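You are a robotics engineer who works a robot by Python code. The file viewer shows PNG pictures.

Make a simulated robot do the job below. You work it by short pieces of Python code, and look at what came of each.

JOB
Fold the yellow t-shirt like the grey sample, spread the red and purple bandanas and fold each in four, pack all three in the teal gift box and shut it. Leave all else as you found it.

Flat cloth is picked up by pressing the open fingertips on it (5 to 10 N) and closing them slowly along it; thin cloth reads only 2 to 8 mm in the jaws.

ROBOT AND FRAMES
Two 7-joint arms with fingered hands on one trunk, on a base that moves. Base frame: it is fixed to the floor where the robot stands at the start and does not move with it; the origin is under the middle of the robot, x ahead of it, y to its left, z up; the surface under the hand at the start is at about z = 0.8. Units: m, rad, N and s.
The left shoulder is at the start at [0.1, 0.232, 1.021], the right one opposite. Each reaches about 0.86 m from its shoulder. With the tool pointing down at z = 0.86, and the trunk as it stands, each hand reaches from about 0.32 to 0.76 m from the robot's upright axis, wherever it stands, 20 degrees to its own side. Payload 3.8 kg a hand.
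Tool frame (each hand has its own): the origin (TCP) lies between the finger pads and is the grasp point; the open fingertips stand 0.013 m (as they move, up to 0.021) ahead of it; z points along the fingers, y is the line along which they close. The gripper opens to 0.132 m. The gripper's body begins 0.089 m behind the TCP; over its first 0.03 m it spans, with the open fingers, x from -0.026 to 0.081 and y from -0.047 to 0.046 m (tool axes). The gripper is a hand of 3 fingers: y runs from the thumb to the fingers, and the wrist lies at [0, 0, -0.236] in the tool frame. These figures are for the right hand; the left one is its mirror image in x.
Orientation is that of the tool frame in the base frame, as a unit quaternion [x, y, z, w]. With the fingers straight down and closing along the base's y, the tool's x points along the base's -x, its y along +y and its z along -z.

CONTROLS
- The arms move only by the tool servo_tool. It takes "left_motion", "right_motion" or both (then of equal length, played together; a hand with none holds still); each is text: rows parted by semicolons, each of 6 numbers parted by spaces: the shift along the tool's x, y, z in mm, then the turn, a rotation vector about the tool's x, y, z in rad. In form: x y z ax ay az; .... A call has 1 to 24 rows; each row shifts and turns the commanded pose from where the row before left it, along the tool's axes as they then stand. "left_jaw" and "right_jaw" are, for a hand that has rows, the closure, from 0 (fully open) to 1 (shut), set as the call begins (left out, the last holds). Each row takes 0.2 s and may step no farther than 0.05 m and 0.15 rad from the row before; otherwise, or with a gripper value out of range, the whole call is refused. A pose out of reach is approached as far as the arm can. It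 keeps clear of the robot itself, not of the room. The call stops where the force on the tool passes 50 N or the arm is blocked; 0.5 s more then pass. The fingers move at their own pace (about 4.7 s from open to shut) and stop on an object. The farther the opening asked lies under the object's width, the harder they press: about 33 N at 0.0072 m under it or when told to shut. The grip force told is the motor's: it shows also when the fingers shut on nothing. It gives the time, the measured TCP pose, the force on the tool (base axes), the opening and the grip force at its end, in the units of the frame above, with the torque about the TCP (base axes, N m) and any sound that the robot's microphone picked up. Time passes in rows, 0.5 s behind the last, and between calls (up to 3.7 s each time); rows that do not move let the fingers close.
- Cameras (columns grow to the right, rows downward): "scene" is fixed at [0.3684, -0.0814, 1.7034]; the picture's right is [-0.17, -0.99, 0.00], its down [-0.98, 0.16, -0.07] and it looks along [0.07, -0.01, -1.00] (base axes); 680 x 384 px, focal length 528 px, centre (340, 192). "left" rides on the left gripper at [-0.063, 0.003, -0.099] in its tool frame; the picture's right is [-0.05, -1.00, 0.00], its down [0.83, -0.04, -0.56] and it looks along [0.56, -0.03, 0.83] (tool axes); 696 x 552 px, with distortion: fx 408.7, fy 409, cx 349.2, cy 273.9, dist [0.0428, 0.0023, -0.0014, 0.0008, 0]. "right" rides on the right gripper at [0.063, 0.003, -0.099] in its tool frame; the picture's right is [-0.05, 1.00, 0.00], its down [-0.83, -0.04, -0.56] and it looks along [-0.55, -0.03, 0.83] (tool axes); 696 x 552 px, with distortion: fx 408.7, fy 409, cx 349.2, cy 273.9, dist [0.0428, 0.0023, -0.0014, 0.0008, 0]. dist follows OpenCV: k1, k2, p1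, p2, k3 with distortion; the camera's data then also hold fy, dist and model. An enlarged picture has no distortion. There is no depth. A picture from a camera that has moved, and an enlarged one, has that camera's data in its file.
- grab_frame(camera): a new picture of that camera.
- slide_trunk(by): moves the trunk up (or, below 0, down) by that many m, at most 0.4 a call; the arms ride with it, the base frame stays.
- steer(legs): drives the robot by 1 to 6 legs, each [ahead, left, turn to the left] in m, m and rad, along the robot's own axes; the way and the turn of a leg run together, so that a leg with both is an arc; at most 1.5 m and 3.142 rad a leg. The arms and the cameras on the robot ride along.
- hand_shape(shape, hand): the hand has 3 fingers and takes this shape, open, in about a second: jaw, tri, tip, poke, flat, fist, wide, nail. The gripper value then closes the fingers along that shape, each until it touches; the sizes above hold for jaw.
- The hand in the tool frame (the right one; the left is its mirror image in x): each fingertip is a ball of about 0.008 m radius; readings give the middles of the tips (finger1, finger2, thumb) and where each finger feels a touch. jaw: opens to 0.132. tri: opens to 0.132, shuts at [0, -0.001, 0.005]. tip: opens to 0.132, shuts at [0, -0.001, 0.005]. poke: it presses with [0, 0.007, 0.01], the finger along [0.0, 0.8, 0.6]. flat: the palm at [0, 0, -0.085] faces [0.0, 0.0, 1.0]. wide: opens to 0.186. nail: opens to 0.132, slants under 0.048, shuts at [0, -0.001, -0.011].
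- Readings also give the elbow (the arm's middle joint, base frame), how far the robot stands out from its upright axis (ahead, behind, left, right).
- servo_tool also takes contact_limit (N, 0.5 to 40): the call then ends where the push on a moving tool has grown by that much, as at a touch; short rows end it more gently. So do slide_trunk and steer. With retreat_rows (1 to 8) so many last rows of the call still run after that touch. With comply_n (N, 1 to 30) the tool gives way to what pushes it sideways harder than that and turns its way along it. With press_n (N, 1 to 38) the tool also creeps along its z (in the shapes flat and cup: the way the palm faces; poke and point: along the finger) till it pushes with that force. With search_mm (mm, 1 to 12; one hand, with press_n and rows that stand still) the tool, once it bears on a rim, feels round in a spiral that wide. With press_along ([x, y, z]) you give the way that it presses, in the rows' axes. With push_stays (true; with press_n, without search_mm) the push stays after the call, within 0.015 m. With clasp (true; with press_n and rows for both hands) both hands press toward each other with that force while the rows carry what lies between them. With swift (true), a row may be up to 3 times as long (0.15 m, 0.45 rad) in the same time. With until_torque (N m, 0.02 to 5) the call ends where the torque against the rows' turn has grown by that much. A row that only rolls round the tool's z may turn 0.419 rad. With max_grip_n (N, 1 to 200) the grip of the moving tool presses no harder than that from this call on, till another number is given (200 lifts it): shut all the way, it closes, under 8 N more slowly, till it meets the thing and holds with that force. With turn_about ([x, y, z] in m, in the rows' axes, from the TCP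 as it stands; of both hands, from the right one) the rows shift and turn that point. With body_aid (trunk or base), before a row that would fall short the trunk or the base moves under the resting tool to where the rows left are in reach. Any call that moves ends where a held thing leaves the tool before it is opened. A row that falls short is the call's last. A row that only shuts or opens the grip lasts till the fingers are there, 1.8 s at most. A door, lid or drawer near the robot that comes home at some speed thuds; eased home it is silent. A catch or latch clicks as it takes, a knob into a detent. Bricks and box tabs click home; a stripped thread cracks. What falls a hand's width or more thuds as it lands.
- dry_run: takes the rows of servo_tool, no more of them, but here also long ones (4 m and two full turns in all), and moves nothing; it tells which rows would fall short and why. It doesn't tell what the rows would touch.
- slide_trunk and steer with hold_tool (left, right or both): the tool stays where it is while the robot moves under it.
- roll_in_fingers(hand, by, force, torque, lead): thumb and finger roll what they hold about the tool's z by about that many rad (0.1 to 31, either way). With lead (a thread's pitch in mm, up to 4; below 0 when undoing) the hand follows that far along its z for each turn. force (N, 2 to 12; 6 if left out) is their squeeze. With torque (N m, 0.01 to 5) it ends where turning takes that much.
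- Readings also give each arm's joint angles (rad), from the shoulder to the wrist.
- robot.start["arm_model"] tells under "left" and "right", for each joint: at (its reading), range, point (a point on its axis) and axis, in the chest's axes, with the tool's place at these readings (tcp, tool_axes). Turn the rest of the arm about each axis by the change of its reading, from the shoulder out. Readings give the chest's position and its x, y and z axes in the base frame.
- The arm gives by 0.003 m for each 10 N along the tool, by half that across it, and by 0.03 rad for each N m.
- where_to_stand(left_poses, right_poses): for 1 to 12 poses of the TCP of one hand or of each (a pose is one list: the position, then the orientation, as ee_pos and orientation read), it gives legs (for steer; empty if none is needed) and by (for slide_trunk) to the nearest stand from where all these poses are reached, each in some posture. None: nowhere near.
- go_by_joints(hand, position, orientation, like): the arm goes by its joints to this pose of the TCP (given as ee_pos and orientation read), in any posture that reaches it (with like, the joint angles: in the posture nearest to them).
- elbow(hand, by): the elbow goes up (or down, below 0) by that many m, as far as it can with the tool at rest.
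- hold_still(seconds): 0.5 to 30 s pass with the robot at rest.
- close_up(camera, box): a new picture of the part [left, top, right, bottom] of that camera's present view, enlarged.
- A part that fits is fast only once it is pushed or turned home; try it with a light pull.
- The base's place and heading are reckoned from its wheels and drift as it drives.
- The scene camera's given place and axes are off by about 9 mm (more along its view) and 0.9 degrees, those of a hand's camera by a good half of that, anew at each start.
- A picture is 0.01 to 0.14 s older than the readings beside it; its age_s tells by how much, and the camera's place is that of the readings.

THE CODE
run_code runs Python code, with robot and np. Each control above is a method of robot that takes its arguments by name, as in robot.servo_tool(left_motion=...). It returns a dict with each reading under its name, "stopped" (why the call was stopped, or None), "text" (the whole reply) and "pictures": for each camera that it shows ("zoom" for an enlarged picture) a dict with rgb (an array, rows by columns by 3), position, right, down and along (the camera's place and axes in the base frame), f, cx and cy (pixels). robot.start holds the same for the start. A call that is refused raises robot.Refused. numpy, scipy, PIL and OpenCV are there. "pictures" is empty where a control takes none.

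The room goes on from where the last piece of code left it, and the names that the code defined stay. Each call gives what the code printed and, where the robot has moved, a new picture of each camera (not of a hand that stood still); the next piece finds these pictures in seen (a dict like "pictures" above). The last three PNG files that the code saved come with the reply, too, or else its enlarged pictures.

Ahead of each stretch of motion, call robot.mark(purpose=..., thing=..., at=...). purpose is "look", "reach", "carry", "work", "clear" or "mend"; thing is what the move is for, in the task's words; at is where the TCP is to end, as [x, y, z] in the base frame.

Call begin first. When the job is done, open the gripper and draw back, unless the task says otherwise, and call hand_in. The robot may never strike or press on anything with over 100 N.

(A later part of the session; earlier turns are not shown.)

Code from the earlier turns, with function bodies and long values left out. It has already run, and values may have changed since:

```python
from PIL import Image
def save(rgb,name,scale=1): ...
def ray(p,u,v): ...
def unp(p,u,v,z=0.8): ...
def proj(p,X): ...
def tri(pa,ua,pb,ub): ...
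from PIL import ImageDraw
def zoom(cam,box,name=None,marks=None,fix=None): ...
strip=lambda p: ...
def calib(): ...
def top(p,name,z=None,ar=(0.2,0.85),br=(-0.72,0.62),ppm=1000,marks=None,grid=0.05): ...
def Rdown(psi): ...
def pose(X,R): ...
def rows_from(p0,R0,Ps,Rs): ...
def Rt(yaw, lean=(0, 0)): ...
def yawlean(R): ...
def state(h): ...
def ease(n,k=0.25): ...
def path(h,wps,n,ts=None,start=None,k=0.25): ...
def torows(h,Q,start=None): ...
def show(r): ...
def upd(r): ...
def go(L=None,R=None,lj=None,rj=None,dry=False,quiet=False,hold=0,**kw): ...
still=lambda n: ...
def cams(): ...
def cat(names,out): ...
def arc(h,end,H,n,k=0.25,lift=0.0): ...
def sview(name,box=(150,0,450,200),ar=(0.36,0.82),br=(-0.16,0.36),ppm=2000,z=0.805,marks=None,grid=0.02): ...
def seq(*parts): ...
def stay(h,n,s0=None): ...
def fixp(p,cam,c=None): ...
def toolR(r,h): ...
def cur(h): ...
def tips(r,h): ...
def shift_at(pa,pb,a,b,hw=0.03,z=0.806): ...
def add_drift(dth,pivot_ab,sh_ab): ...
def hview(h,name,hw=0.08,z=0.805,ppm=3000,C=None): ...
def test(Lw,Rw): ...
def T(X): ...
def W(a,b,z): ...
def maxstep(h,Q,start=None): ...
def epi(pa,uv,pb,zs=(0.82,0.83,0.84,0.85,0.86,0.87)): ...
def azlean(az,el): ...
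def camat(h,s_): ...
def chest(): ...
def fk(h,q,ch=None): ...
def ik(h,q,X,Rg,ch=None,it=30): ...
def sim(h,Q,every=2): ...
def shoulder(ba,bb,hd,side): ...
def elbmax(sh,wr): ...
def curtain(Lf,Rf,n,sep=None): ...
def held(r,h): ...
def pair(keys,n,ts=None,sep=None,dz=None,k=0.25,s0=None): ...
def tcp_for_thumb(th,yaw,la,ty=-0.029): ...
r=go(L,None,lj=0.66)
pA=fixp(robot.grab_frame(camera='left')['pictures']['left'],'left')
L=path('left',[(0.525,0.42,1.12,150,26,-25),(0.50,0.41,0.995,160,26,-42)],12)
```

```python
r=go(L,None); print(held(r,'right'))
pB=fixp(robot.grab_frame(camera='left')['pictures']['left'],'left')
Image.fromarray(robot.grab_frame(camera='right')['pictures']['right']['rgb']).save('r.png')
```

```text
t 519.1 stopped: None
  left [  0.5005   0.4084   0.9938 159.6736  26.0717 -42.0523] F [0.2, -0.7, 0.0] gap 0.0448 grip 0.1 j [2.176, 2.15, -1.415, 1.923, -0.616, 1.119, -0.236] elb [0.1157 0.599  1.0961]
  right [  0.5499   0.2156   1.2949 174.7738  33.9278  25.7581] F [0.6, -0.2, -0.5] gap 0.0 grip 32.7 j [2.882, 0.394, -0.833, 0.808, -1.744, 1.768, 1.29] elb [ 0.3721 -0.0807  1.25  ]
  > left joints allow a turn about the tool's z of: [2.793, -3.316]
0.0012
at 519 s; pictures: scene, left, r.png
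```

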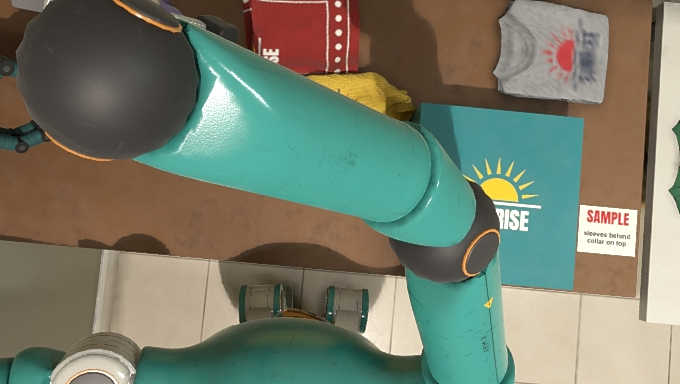

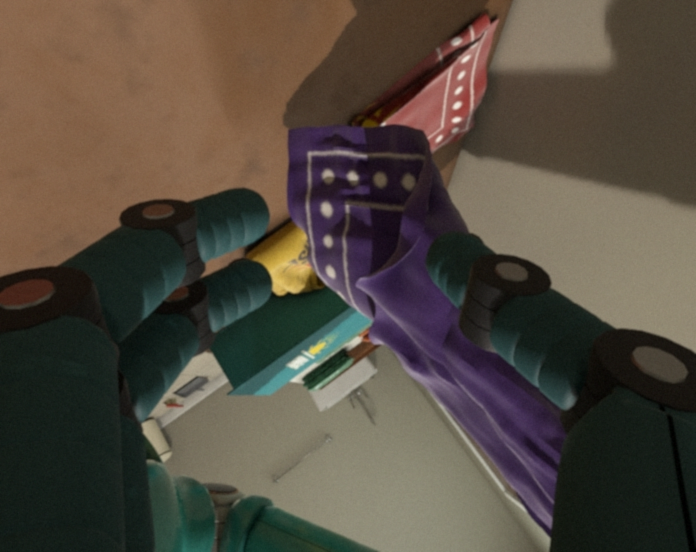

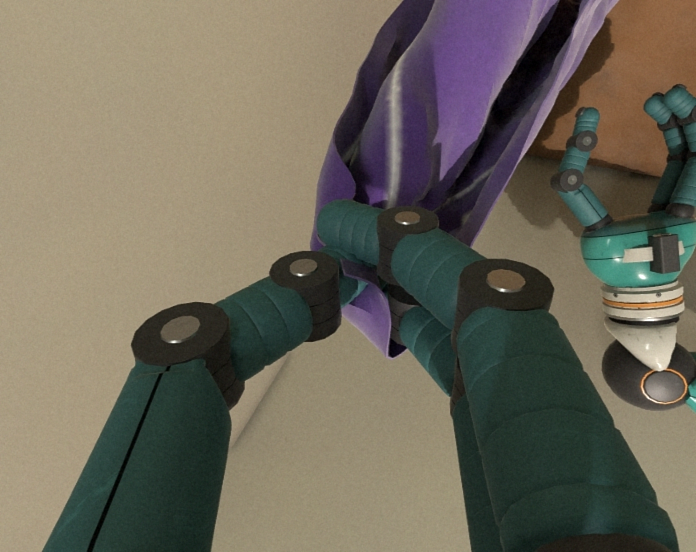

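```python
zl=fixp(zoom('left',(270,110,570,450),'zl.png'),'left')
zl2=fixp(zoom('left',(330,220,490,380),'zl2.png'),'left')
pB2=fixp(robot.grab_frame(camera='left')['pictures']['left'],'left')
print(np.abs(pB2['rgb'].astype(int)-pB['rgb'].astype(int))[120:400,280:480].mean())
for z in (1.0,0.98,0.96,0.94,0.92): print(z,T(unp(pB2,358,282,z)).round(3))
for z in (0.81,0.83,0.85): print(z,T(unp(pB2,289,129,z)).round(3))
print(T(pB2['position']))
```

```text
5.225678571428571
1.0 [0.497 0.421 1.   ]
0.98 [0.506 0.34  0.98 ]
0.96 [0.515 0.26  0.96 ]
0.94 [0.523 0.179 0.94 ]
0.92 [0.532 0.099 0.92 ]
0.81 [0.548 0.227 0.81 ]
0.83 [0.543 0.254 0.83 ]
0.85 [0.537 0.281 0.85 ]
[0.4862 0.5194 1.0245]
at 519 s; pictures: zl.png, zl2.png
```

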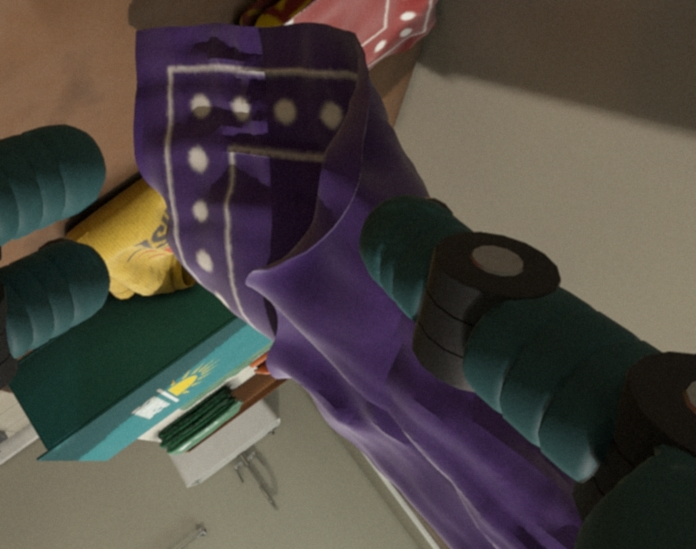

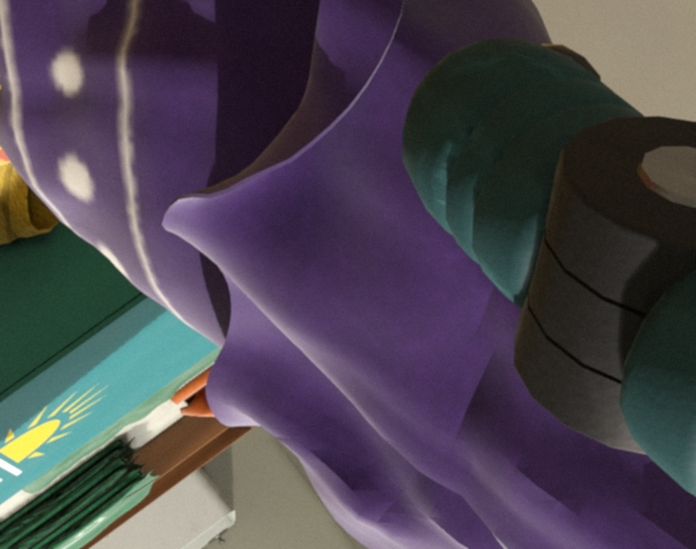

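```python
robot.mark(purpose='work',thing='purple bandana',at=list(W(0.55,0.215,1.295)))
R=path('right',[(0.55,0.215,1.297,95,34,26)],14)
t=go(None,R,dry=True); print(maxstep('right',R))
if 'every row' in t:
    r=go(None,R); print(held(r,'right'))
    zl=fixp(zoom('left',(270,110,570,450),'zl.png'),'left')
```

```text
every row is in reach
right fingertips at the last pose, as now bent (base frame): [[0.581, 0.064, 1.287], [0.601, 0.062, 1.3], [0.588, 0.062, 1.297]]
(np.float64(0.19), np.float64(0.12120074257198261))
t 522.2 stopped: None
  left [  0.5007   0.4085   0.994  159.7859  26.1898 -41.9303] F [0.2, -0.7, -0.2] gap 0.0448 grip 0.0 j [2.176, 2.15, -1.415, 1.923, -0.618, 1.121, -0.236] elb [0.116  0.5982 1.0959]
  right [ 0.5504  0.2145  1.297  94.9366 33.9553 26.0018] F [0.3, -0.1, -0.6] gap 0.0 grip 32.9 j [2.873, 0.384, -0.791, 0.803, -1.784, 1.782, 2.677] elb [ 0.3734 -0.0793  1.2481]
  > right joints allow a turn about the tool's z of: [0.349, -5.585]
0.00019999999999999987
at 522 s; pictures: scene, right, zl.png
```

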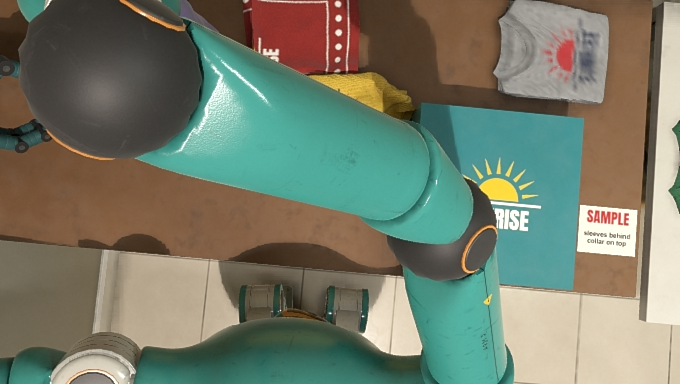

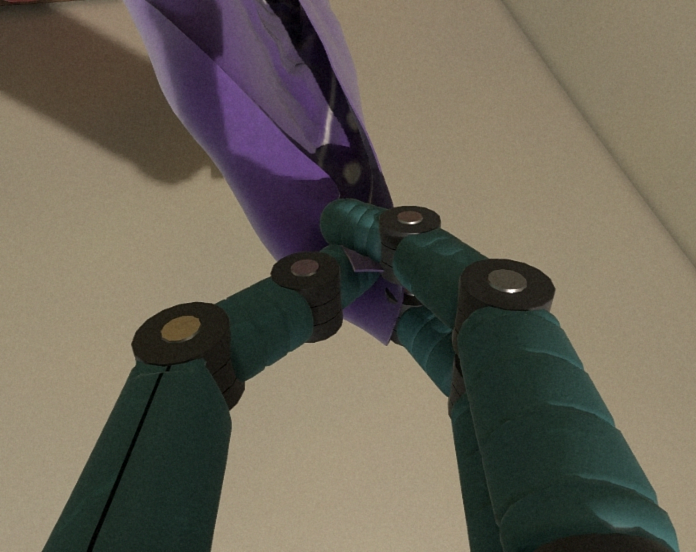

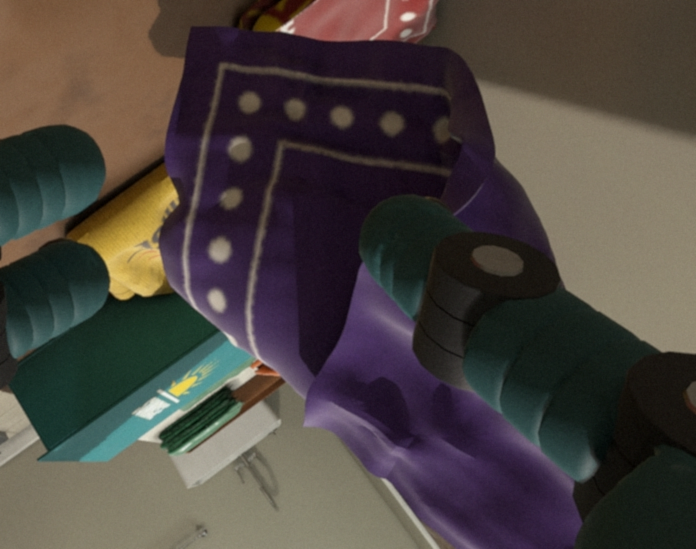

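```python
pC=fixp(robot.grab_frame(camera='left')['pictures']['left'],'left'); Image.fromarray(pC['rgb']).save('l.png')
zl=fixp(zoom('left',(340,220,540,450),'zl.png'),'left')
zr=fixp(zoom('right',(290,180,450,360),'zr.png'),'right')
```

```text
at 525 s; pictures: l.png, zl.png, zr.png
```

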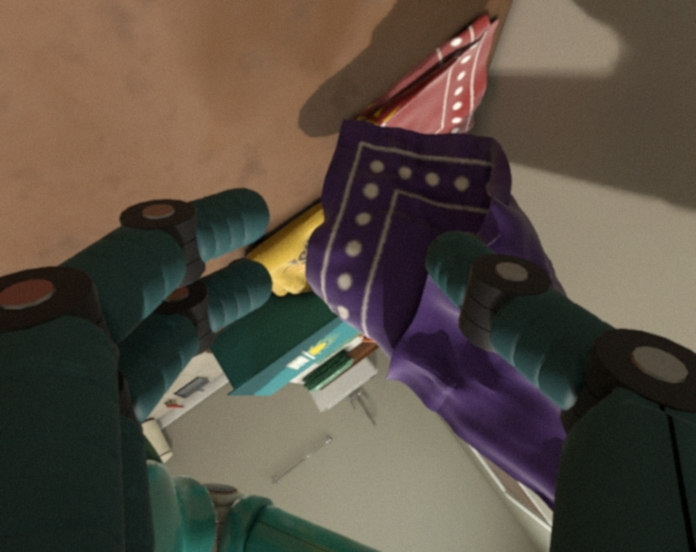

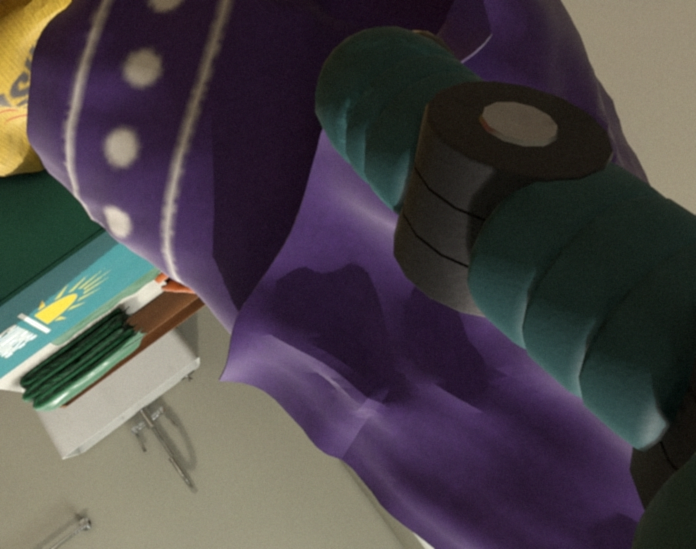

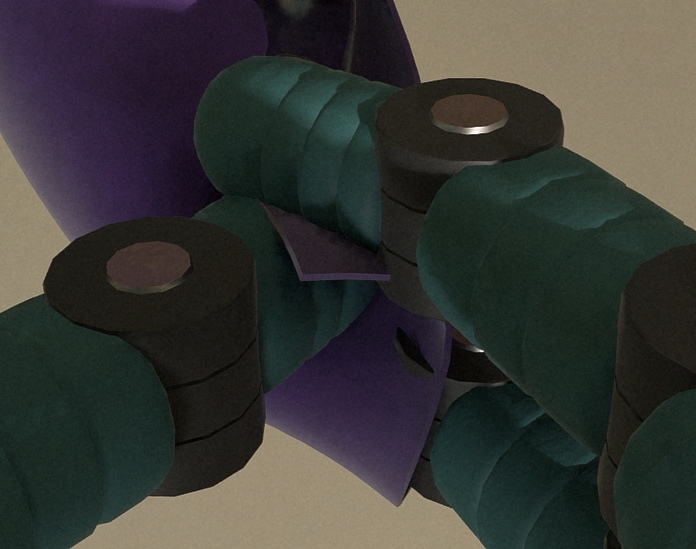

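```python
def rayT(p,uv,bs=(0.36,0.32,0.28,0.24,0.20)):
    o,d=ray(p,*uv); o=T(o); d=T(d)
    for b in bs:
        X=o+d*(b-o[1])/d[1]; print('   ',X.round(3),'dist',np.linalg.norm(X-state('right')[:3]).round(3))
rayT(pC,(388,376)); print(); rayT(pC,(343,121)); print(); rayT(pB2,(358,282))
pD=fixp(robot.grab_frame(camera='left')['pictures']['left'],'left'); Image.fromarray(pD['rgb']).save('l.png')
Image.fromarray(robot.grab_frame(camera='right')['pictures']['right']['rgb']).save('r.png')
zs=fixp(zoom('scene',(140,0,260,68),'zs.png'),'scene')
```

```text
[0.492 0.36  1.022] dist 0.317
    [0.493 0.32  1.021] dist 0.301
    [0.494 0.28  1.02 ] dist 0.29
    [0.496 0.24  1.019] dist 0.285
    [0.497 0.2   1.018] dist 0.284

    [0.542 0.36  0.919] dist 0.405
    [0.556 0.32  0.893] dist 0.418
    [0.57  0.28  0.867] dist 0.436
    [0.584 0.24  0.84 ] dist 0.459
    [0.598 0.2   0.814] dist 0.486

    [0.504 0.36  0.985] dist 0.347
    [0.508 0.32  0.975] dist 0.342
    [0.512 0.28  0.965] dist 0.34
    [0.517 0.24  0.955] dist 0.345
    [0.521 0.2   0.945] dist 0.353
at 525 s; pictures: l.png, r.png, zs.png
```

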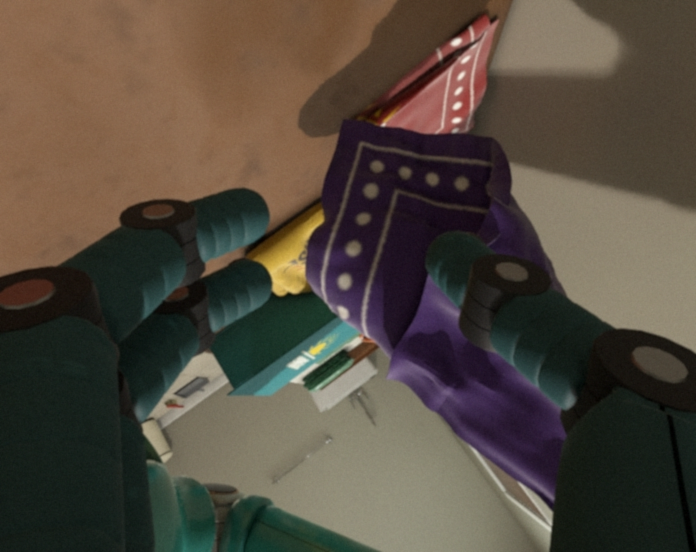

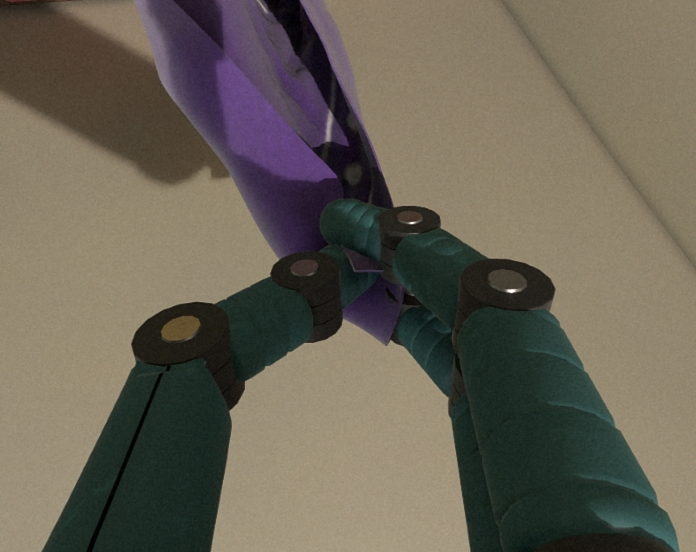

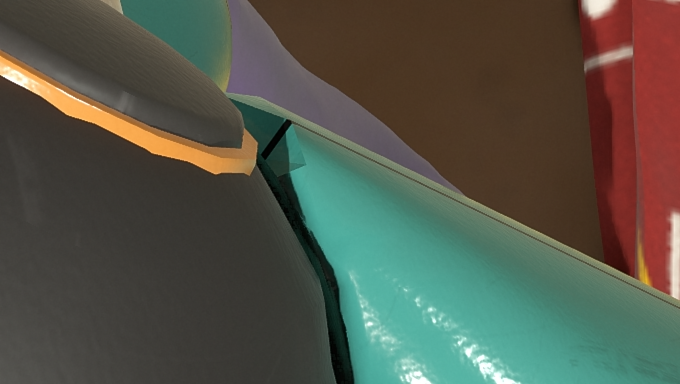

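```python
la=azlean(-57,67)
robot.mark(purpose='reach',thing='purple bandana',at=list(W(0.478,0.352,1.028)))
L=path('left',[(0.478,0.352,1.028,33,*la)],13)
t=go(L,None,dry=True); sim('left',L,3); print(maxstep('left',L))
```

```text
every row is in reach
left fingertips at the last pose, as now bent (base frame): [[0.586, 0.213, 1.037], [0.584, 0.223, 1.015], [0.525, 0.2, 1.027]]
0 [0.5   0.407 0.995] elb [0.112 0.599 1.095] wr [0.404 0.56  1.147] q [ 2.18  2.15 -1.42  1.93 -0.62  1.11 -0.28] err 0.0001
3 [0.495 0.394 1.003] elb [0.102 0.6   1.088] wr [0.392 0.555 1.142] q [ 2.27  2.19 -1.5   1.99 -0.58  1.06 -0.83] err 0.0
6 [0.488 0.378 1.013] elb [0.091 0.601 1.075] wr [0.379 0.548 1.134] q [ 2.39  2.23 -1.6   2.05 -0.56  1.   -1.45] err 0.0
9 [0.482 0.362 1.022] elb [0.082 0.602 1.058] wr [0.367 0.54  1.126] q [ 2.53  2.27 -1.71  2.11 -0.55  0.94 -2.06] err 0.0
12 [0.478 0.352 1.028] elb [0.078 0.603 1.045] wr [0.359 0.534 1.12 ] q [ 2.62  2.3  -1.78  2.15 -0.56  0.9  -2.43] err 0.0001
(np.float64(6.542545376227817), np.float64(0.21008583959896013))
at 525 s; pictures: scene
```

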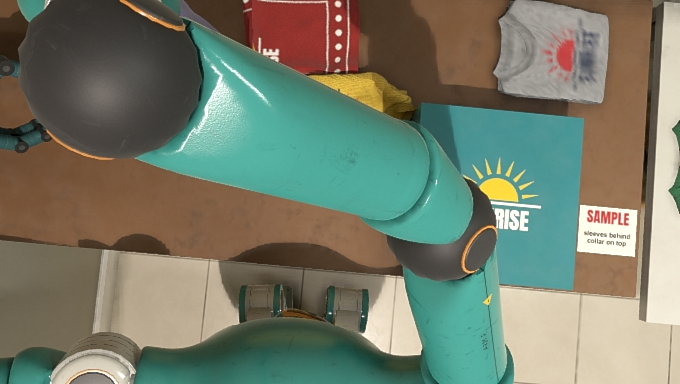

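```python
r=go(L,None,swift=True); print(held(r,'right')); print(T(tips(r,'left')))
pE=fixp(robot.grab_frame(camera='left')['pictures']['left'],'left')
o,d=ray(pD,388,376); 
for b in (0.34,0.32,0.30,0.28,0.26,0.24,0.22):
    oT,dT=T(o),T(d); X=oT+dT*(b-oT[1])/dT[1]; print(X.round(3),proj(pE,W(*X)[None]).round())
```

```text
t 527.9 stopped: None
  left [  0.4778   0.3526   1.0285  32.8847  36.3123 -56.4397] F [0.0, -0.4, -0.4] gap 0.0448 grip 0.0 j [2.615, 2.302, -1.784, 2.149, -0.552, 0.904, -2.438] elb [0.0807 0.6018 1.046 ]
  right [ 0.5504  0.2145  1.2969 94.9366 33.9553 26.0018] F [0.6, 0.0, -0.3] gap 0.0 grip 33.4 j [2.869, 0.386, -0.792, 0.806, -1.782, 1.782, 2.677] elb [ 0.3736 -0.0792  1.249 ]
  > left joints allow a turn about the tool's z of: [0.698, -6.283]
0.0014999999999999998
[[0.5075 0.3608 1.0376]
 [0.5028 0.3686 1.0153]
 [0.4535 0.3323 1.0272]]
[0.492 0.34  1.021] [[339. 234.]]
[0.493 0.32  1.021] [[370. 198.]]
[0.494 0.3   1.02 ] [[397. 166.]]
[0.494 0.28  1.02 ] [[422. 138.]]
[0.495 0.26  1.019] [[443. 112.]]
[0.496 0.24  1.019] [[462.  90.]]
[0.496 0.22  1.019] [[479.  70.]]
at 528 s; pictures: scene, left
```

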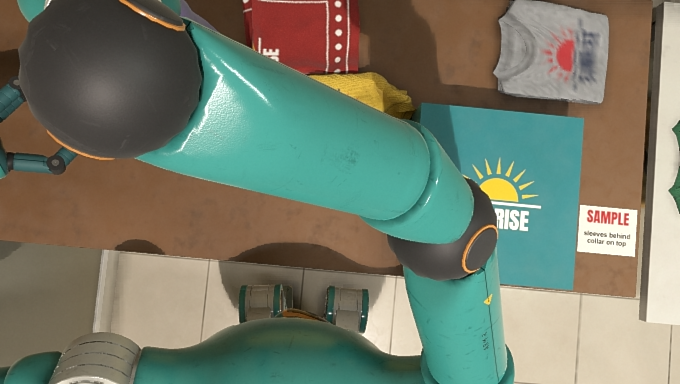

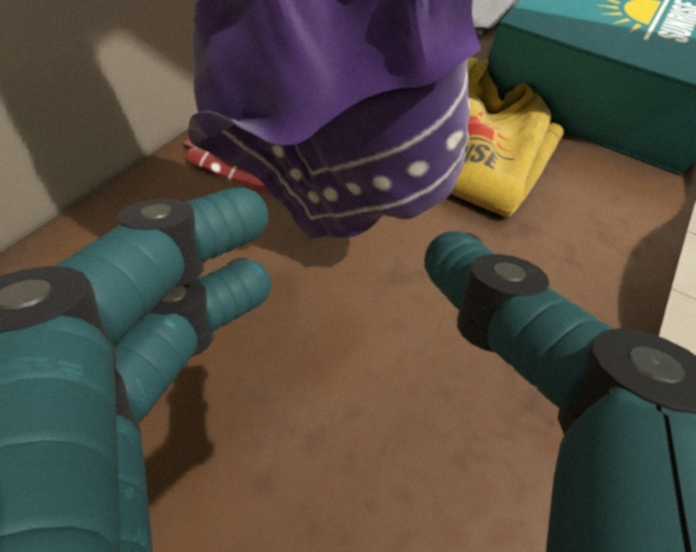

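```python
robot.mark(purpose='work',thing='purple bandana',at=list(W(0.55,0.215,1.297)))
R=path('right',[(0.55,0.215,1.297,290,34,26)],20)
t=go(None,R,dry=True); print(maxstep('right',R))
if 'every row' in t:
    r=go(None,R,swift=True); print(held(r,'right'))
    Image.fromarray(robot.grab_frame(camera='left')['pictures']['left']['rgb']).save('l.png')
```

```text
every row is in reach
right fingertips at the last pose, as now bent (base frame): [[0.6, 0.062, 1.301], [0.583, 0.06, 1.284], [0.588, 0.059, 1.296]]
(np.float64(0.0458257569495584), np.float64(0.2077))
t 532.2 stopped: None
  left [  0.4781   0.3527   1.0283  33.0769  36.2459 -56.4424] F [-0.2, -0.6, -0.3] gap 0.0448 grip 0.0 j [2.615, 2.302, -1.784, 2.149, -0.552, 0.906, -2.436] elb [0.0807 0.6018 1.046 ]
  right [  0.5513   0.2149   1.297  290.2172  33.9671  26.1944] F [1.1, -0.1, -0.5] gap 0.0 grip 32.9 j [2.906, 0.419, -0.92, 0.81, -1.662, 1.724, -0.721] elb [ 0.3687 -0.0878  1.2572]
  > right joints allow a turn about the tool's z of: [3.665, -2.269]
0.0022000000000000006
at 532 s; pictures: scene, right, l.png
```

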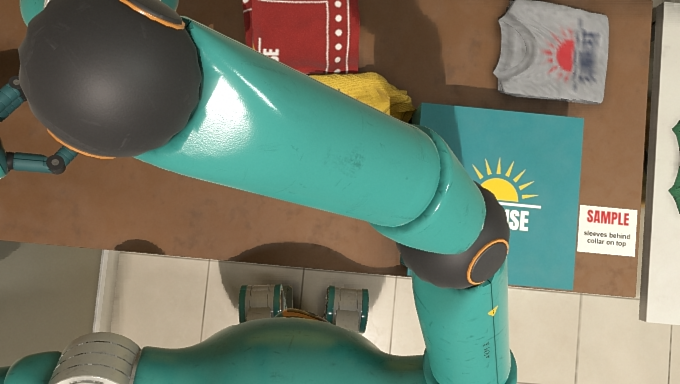

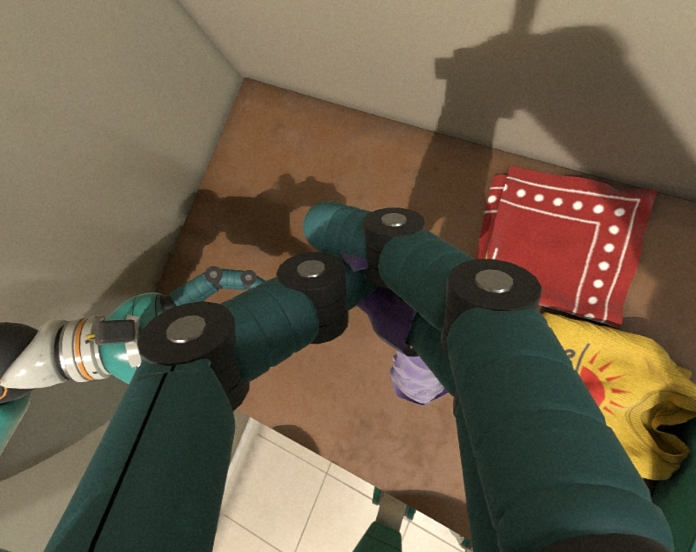

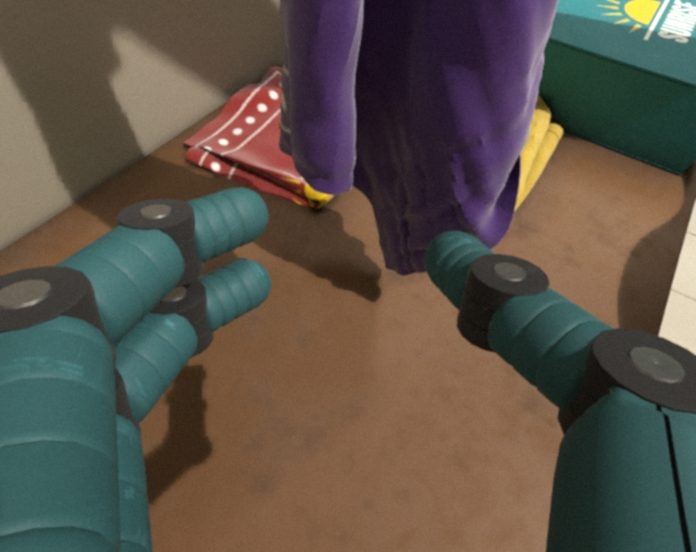

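```python
R=path('right',[(0.55,0.215,1.297,392,34,26)],13)
t=go(None,R,dry=True); print(maxstep('right',R))
if 'every row' in t:
    r=go(None,R,swift=True); print(held(r,'right'))
    Image.fromarray(robot.grab_frame(camera='left')['pictures']['left']['rgb']).save('l.png')
```

```text
every row is in reach
right fingertips at the last pose, as now bent (base frame): [[0.581, 0.073, 1.292], [0.596, 0.052, 1.294], [0.589, 0.062, 1.3]]
(np.float64(0.12206555615733702), np.float64(0.1665003003000295))
t 537.6 stopped: None
  left [  0.478    0.3529   1.0283  33.0769  36.2459 -56.4424] F [0.2, -0.5, -0.3] gap 0.0448 grip 0.1 j [2.615, 2.302, -1.784, 2.149, -0.552, 0.906, -2.436] elb [0.0807 0.6018 1.046 ]
  right [  0.5494   0.215    1.2967 391.7486  34.1173  25.9352] F [0.6, -0.3, -0.5] gap 0.0 grip 33.2 j [2.918, 0.429, -0.958, 0.819, -1.625, 1.71, -2.487] elb [ 0.366  -0.0896  1.2601]
  > right joints allow a turn about the tool's z of: [5.585, -0.524]
0.0003000000000000008
at 538 s; pictures: scene, right, l.png
```

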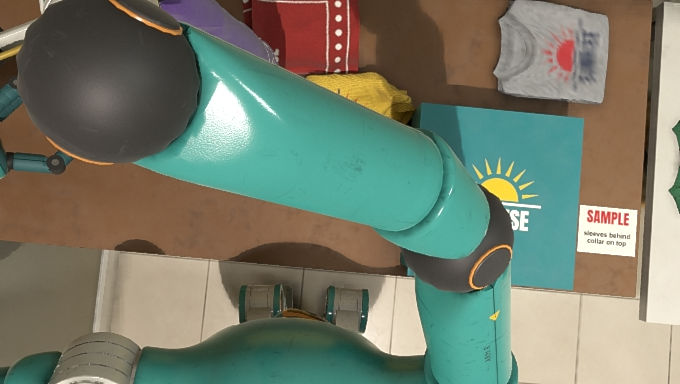

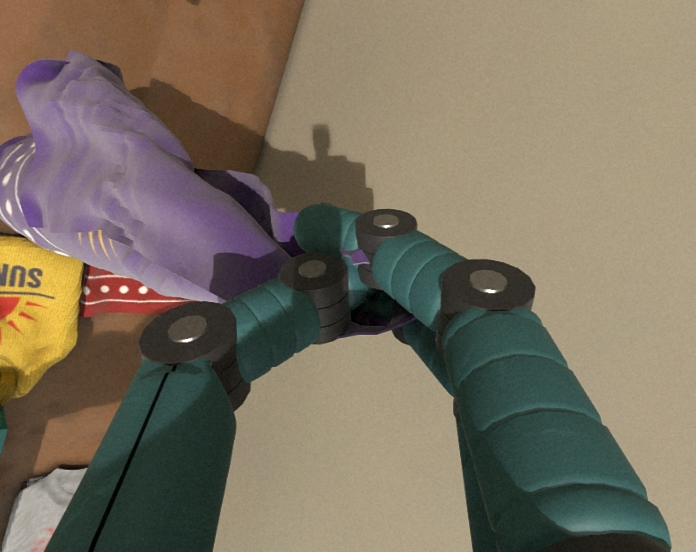

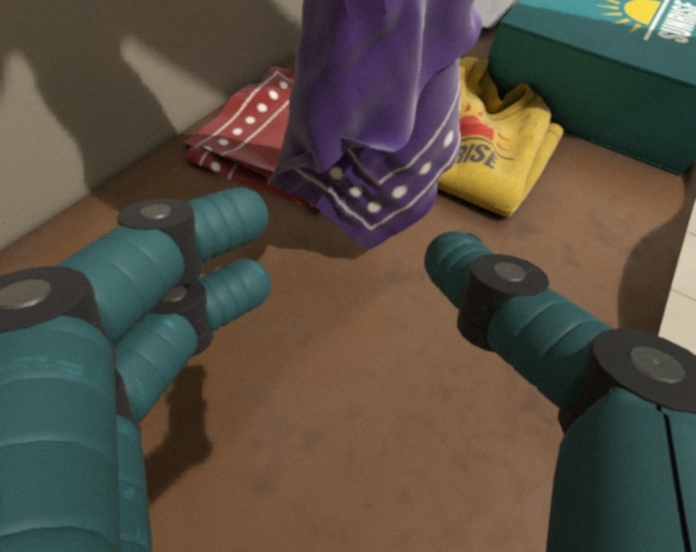

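```python
pF=fixp(robot.grab_frame(camera='left')['pictures']['left'],'left'); Image.fromarray(pF['rgb']).save('l.png')
pR=fixp(robot.grab_frame(camera='right')['pictures']['right'],'right'); Image.fromarray(pR['rgb']).save('r.png')
```

```text
at 540 s; pictures: l.png, r.png
```

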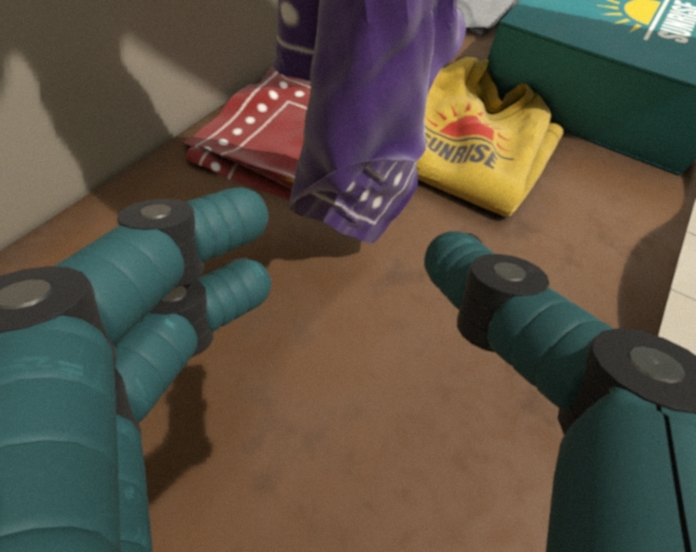

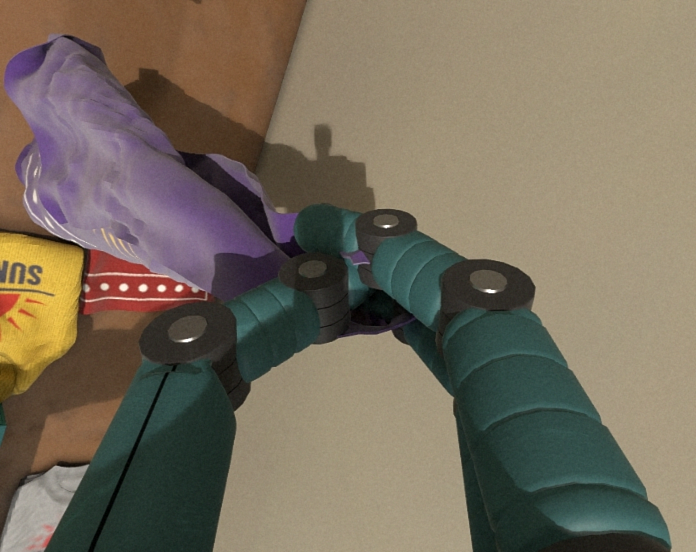

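```python
pF=fixp(robot.grab_frame(camera='left')['pictures']['left'],'left'); Image.fromarray(pF['rgb']).save('l.png')
pR=fixp(robot.grab_frame(camera='right')['pictures']['right'],'right')
zr=fixp(zoom('right',(0,20,320,320),'zr.png'),'right')
zl=fixp(zoom('left',(230,0,500,260),'zl.png'),'left')
```

```text
at 542 s; pictures: l.png, zr.png, zl.png
```

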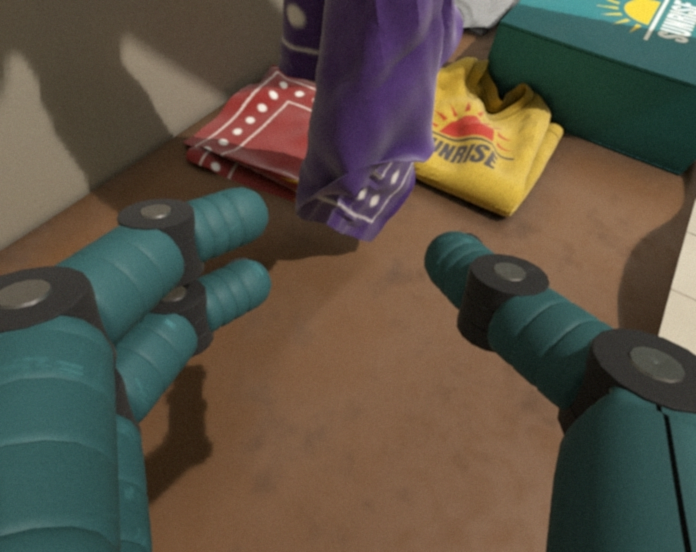

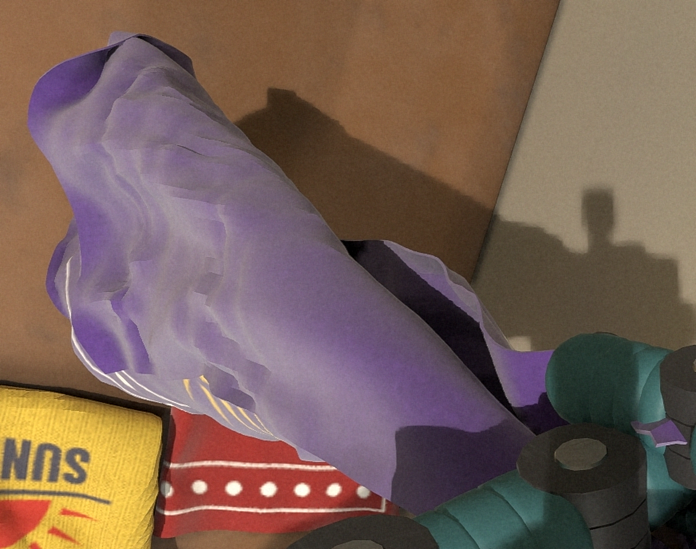

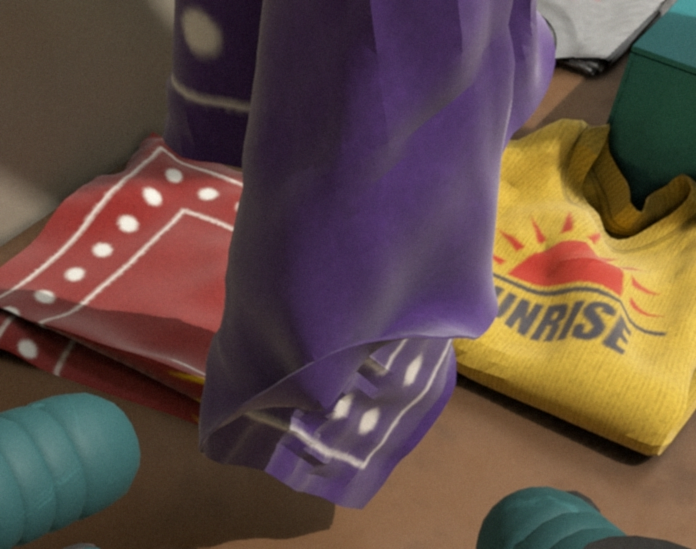

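```python
pF=fixp(robot.grab_frame(camera='left')['pictures']['left'],'left')
zr=fixp(zoom('right',(0,20,320,320),'zr.png'),'right')
zl=fixp(zoom('left',(230,0,500,260),'zl.png'),'left')
def epis(pa,uv,pb,zs_):
    o,d=ray(pa,*uv); Pp=np.array([o+d*(z-o[2])/d[2] for z in zs_]); return Pp,proj(pb,Pp)
im=Image.fromarray(zl['rgb']); dr=ImageDraw.Draw(im)
for n,uv in [('K',(150,372)),('K2',(105,372)),('rim',(78,270)),('bulge',(30,110)),('J',(440,258)),('J2',(385,241))]:
    Pp,U=epis(zr,uv,zl,np.arange(0.88,1.07,0.02))
    dr.line([tuple(u) for u in U],fill=(0,255,0),width=1)
    for X,u in zip(Pp,U): dr.text(tuple(u),'%s %.2f'%(n,X[2]),fill=(255,255,0))
    print(n,T(Pp[[1,4,7]]).round(3).tolist())
im.save('e.png')
```

```text
K [[0.584, 0.128, 0.9], [0.569, 0.141, 0.96], [0.554, 0.153, 1.02]]
K2 [[0.564, 0.124, 0.9], [0.551, 0.137, 0.96], [0.539, 0.15, 1.02]]
rim [[0.543, 0.173, 0.9], [0.533, 0.18, 0.96], [0.523, 0.186, 1.02]]
bulge [[0.512, 0.239, 0.9], [0.506, 0.238, 0.96], [0.5, 0.236, 1.02]]
J [[0.73, 0.242, 0.9], [0.697, 0.24, 0.96], [0.663, 0.238, 1.02]]
J2 [[0.69, 0.24, 0.9], [0.662, 0.238, 0.96], [0.634, 0.237, 1.02]]
at 542 s; pictures: zr.png, zl.png, e.png
```

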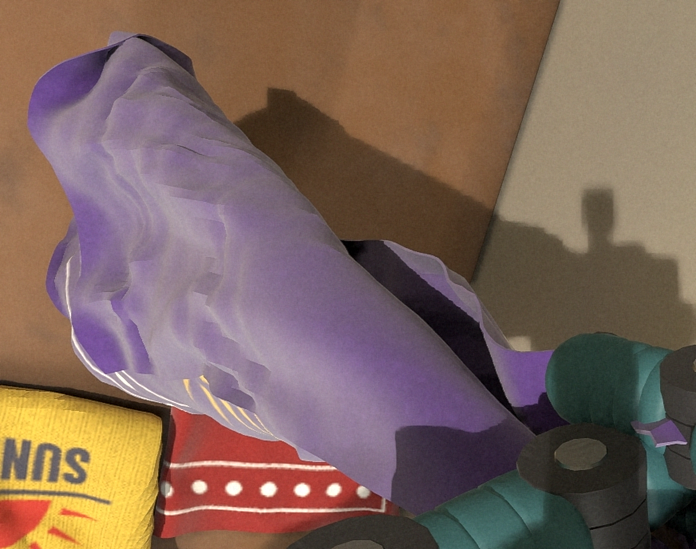

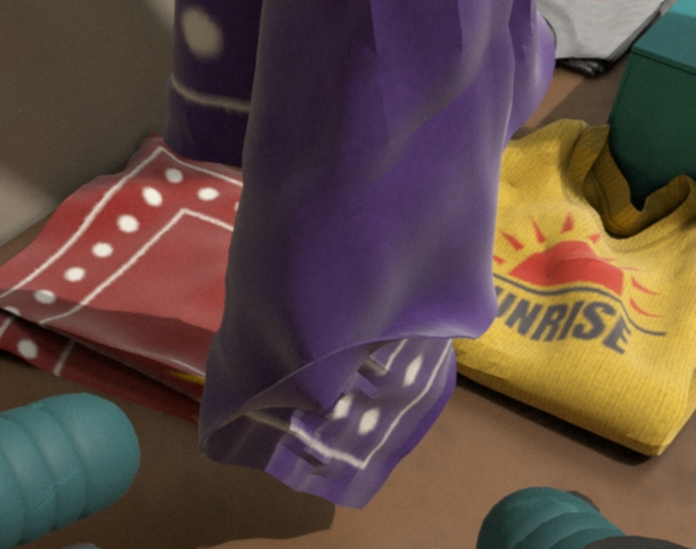

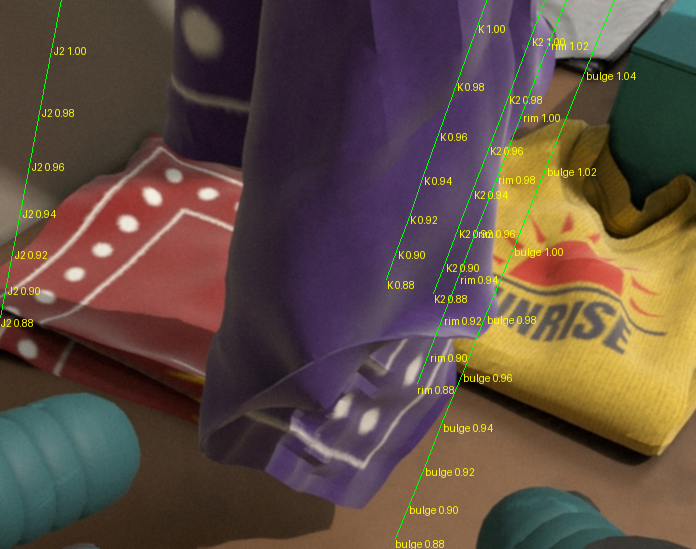

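```python
im=Image.fromarray(zr['rgb']); dr=ImageDraw.Draw(im)
for n,uv in [('Jb',(168,147)),('Jdot',(202,32)),('Jtop',(176,2)),('Jr',(240,165))]:
    o,d=ray(zl,*uv); Pp=np.array([o+d*t_ for t_ in np.arange(0.2,0.42,0.02)]); U=proj(zr,Pp)
    dr.line([tuple(u) for u in U],fill=(0,255,0),width=1)
    for X,u in zip(T(Pp),U): dr.text(tuple(u),'%s %.2f %.2f %.2f'%(n,*X),fill=(255,255,0))
im.save('e.png')
zs=fixp(zoom('scene',(140,0,300,90),'zs.png'),'scene')
```

```text
at 542 s; pictures: e.png, zs.png
```

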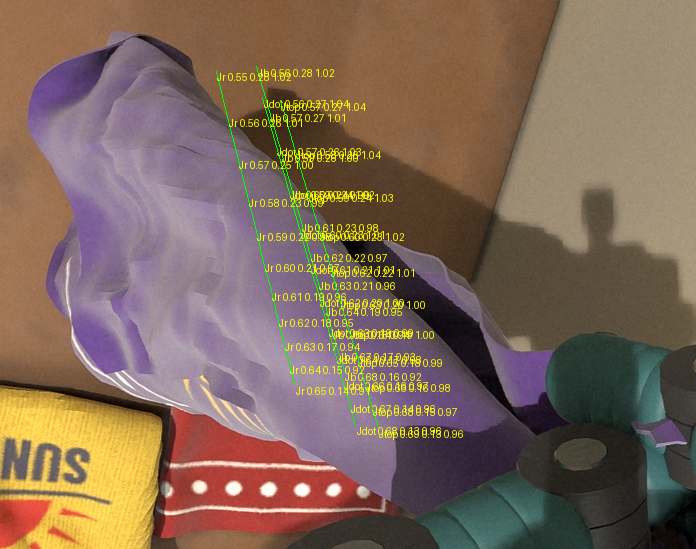

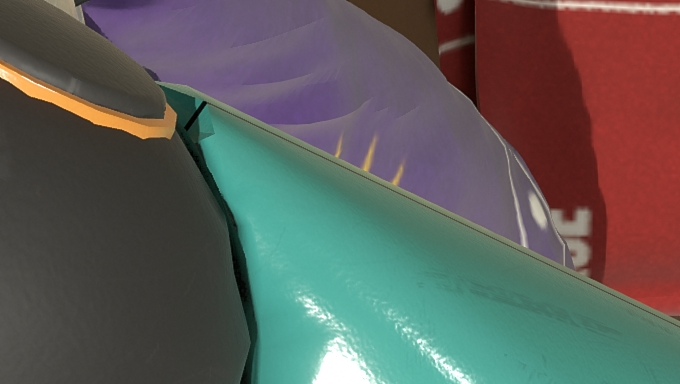

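```python
la=azlean(-64,70)
def tcp_for_thumbL(th,yaw,la,ty=-0.029):
    Rm=Rt(yaw,la); return np.array(th)-T(Rm@np.array([0,ty,0.004]))
p0=tcp_for_thumbL((0.59,0.305,0.992),26,la); print(p0)
robot.mark(purpose='reach',thing='purple bandana',at=list(W(*p0)))
L=path('left',[(0.56,0.352,1.005,29,33,-60),(*p0,26,*la)],9,ts=[0.55,1])
t=go(L,None,dry=True); sim('left',L,4); print(maxstep('left',L))
if 'every row' in t:
    r=go(L,None,lj=0.69); print(T(tips(r,'left')),held(r,'right'))
    pG=fixp(robot.grab_frame(camera='left')['pictures']['left'],'left')
    zr=fixp(zoom('right',(100,60,320,280),'zr.png'),'right')
```

```text
[0.6144 0.3211 0.9934]
every row is in reach
left fingertips at the last pose, as now bent (base frame): [[0.709, 0.143, 1.003], [0.708, 0.152, 0.981], [0.647, 0.137, 0.992]]
0 [0.486 0.353 1.026] elb [0.086 0.604 1.049] wr [0.369 0.537 1.118] q [ 2.62  2.28 -1.81  2.12 -0.54  0.9  -2.46] err 0.0
4 [0.562 0.352 1.004] elb [0.163 0.602 1.084] wr [0.457 0.545 1.091] q [ 2.65  2.01 -2.03  1.87 -0.32  0.85 -2.78] err 0.0
8 [0.614 0.321 0.993] elb [0.227 0.585 1.108] wr [0.517 0.521 1.074] q [ 2.52  1.79 -2.02  1.73 -0.09  0.8  -2.99] err 0.0
(np.float64(21.301976434124605), np.float64(0.018102209809854705))
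t 544.2 stopped: None
  left [  0.6151   0.3217   0.9938  26.1969  30.7145 -62.6173] F [-0.1, -0.5, -0.1] gap 0.0413 grip 0.1 j [2.524, 1.785, -2.016, 1.726, -0.094, 0.806, -2.985] elb [0.2293 0.5841 1.108 ]
  right [  0.5492   0.2151   1.2967 391.9945  33.9574  25.7753] F [0.5, -0.1, -0.6] gap 0.0 grip 33.5 j [2.922, 0.426, -0.958, 0.808, -1.623, 1.714, -2.499] elb [ 0.366  -0.0886  1.2601]
  > left joints allow a turn about the tool's z of: [0.0, -6.109]
[[0.6441 0.3253 1.0031]
 [0.6403 0.3338 0.9812]
 [0.59   0.3051 0.9925]] 0.0003000000000000008
at 544 s; pictures: scene, left, zr.png
```

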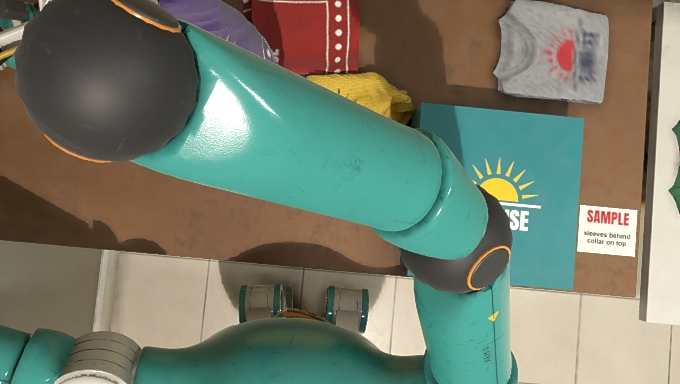

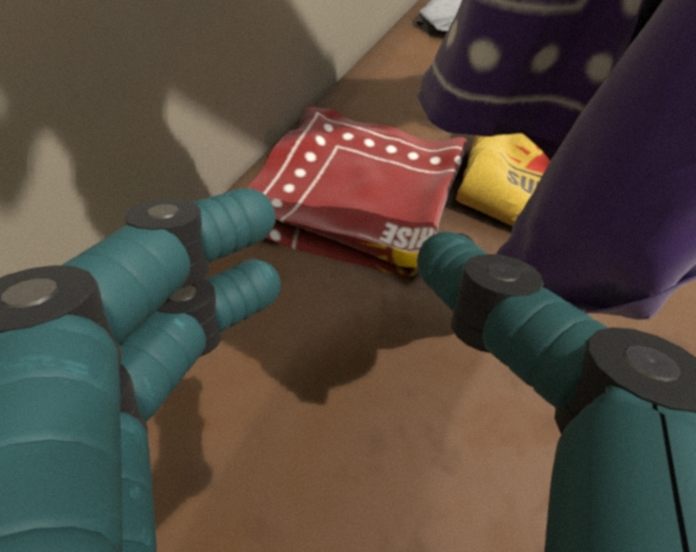

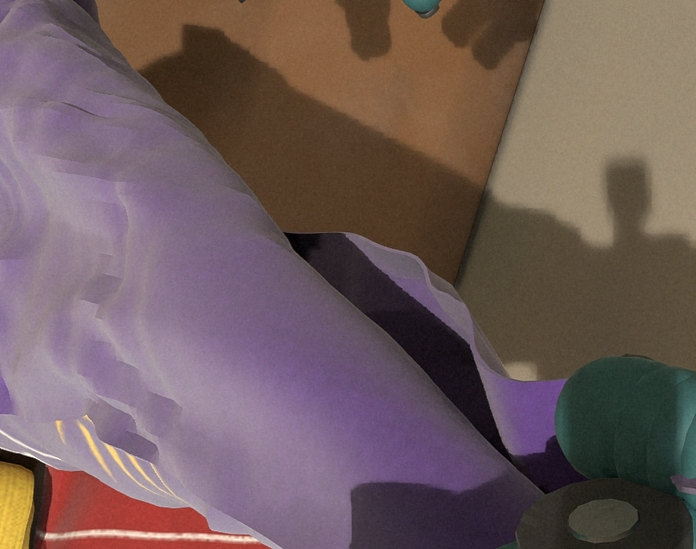

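```python
for n,a_,b_ in [('cdot',(202,32),(484,54)),('knee',(173,78),(436,72)),('bottom',(168,147),(422,105)),('line',(245,107),(520,101))]:
    X,e=tri(zl,a_,pG,b_); print(n,T(X).round(4),round(e,4))
zG=fixp(zoom('left',(380,0,660,220),'zl.png'),'left')
for uv in [(545,58),(600,66)]:
    o,d=ray(pG,*uv); print([T(o+d*t_).round(3) for t_ in (0.17,0.19,0.21)])
```

```text
cdot [0.615  0.2073 1.0033] 0.0036
knee [0.6347 0.1983 0.9837] 0.0087
bottom [0.6371 0.2001 0.9644] 0.0139
line [0.5944 0.2152 0.9933] 0.0042
[array([0.592, 0.23 , 1.019]), array([0.593, 0.212, 1.011]), array([0.593, 0.193, 1.003])]
[array([0.576, 0.23 , 1.021]), array([0.574, 0.212, 1.013]), array([0.572, 0.193, 1.005])]
at 544 s; pictures: zl.png
```

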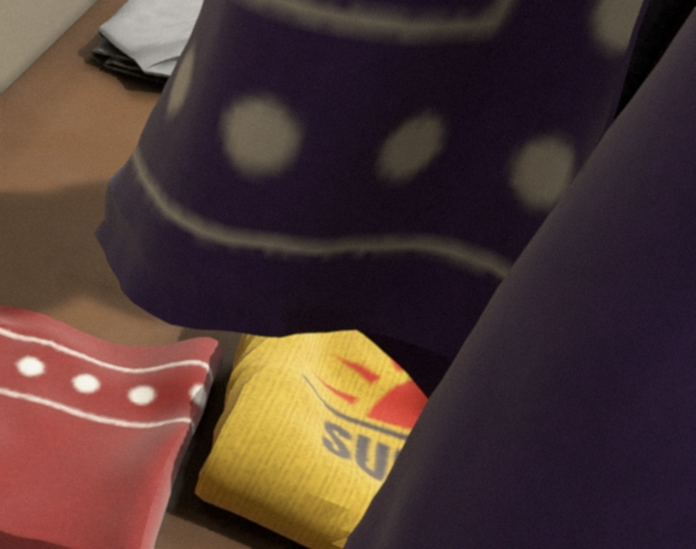

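```python
print(state('left'),state('right'))
from PIL import Image
for c in ['scene','left','right']:
    r=robot.grab_frame(camera=c)
    Image.fromarray(r['pictures'][c]['rgb']).save(f'now_{c}.png')
```

```text
[  0.6151   0.3217   0.9938  26.1969  30.7145 -62.6173] [  0.5492   0.2151   1.2967 391.9945  33.9574  25.7753]
at 544 s; pictures: now_scene.png, now_left.png, now_right.png
```

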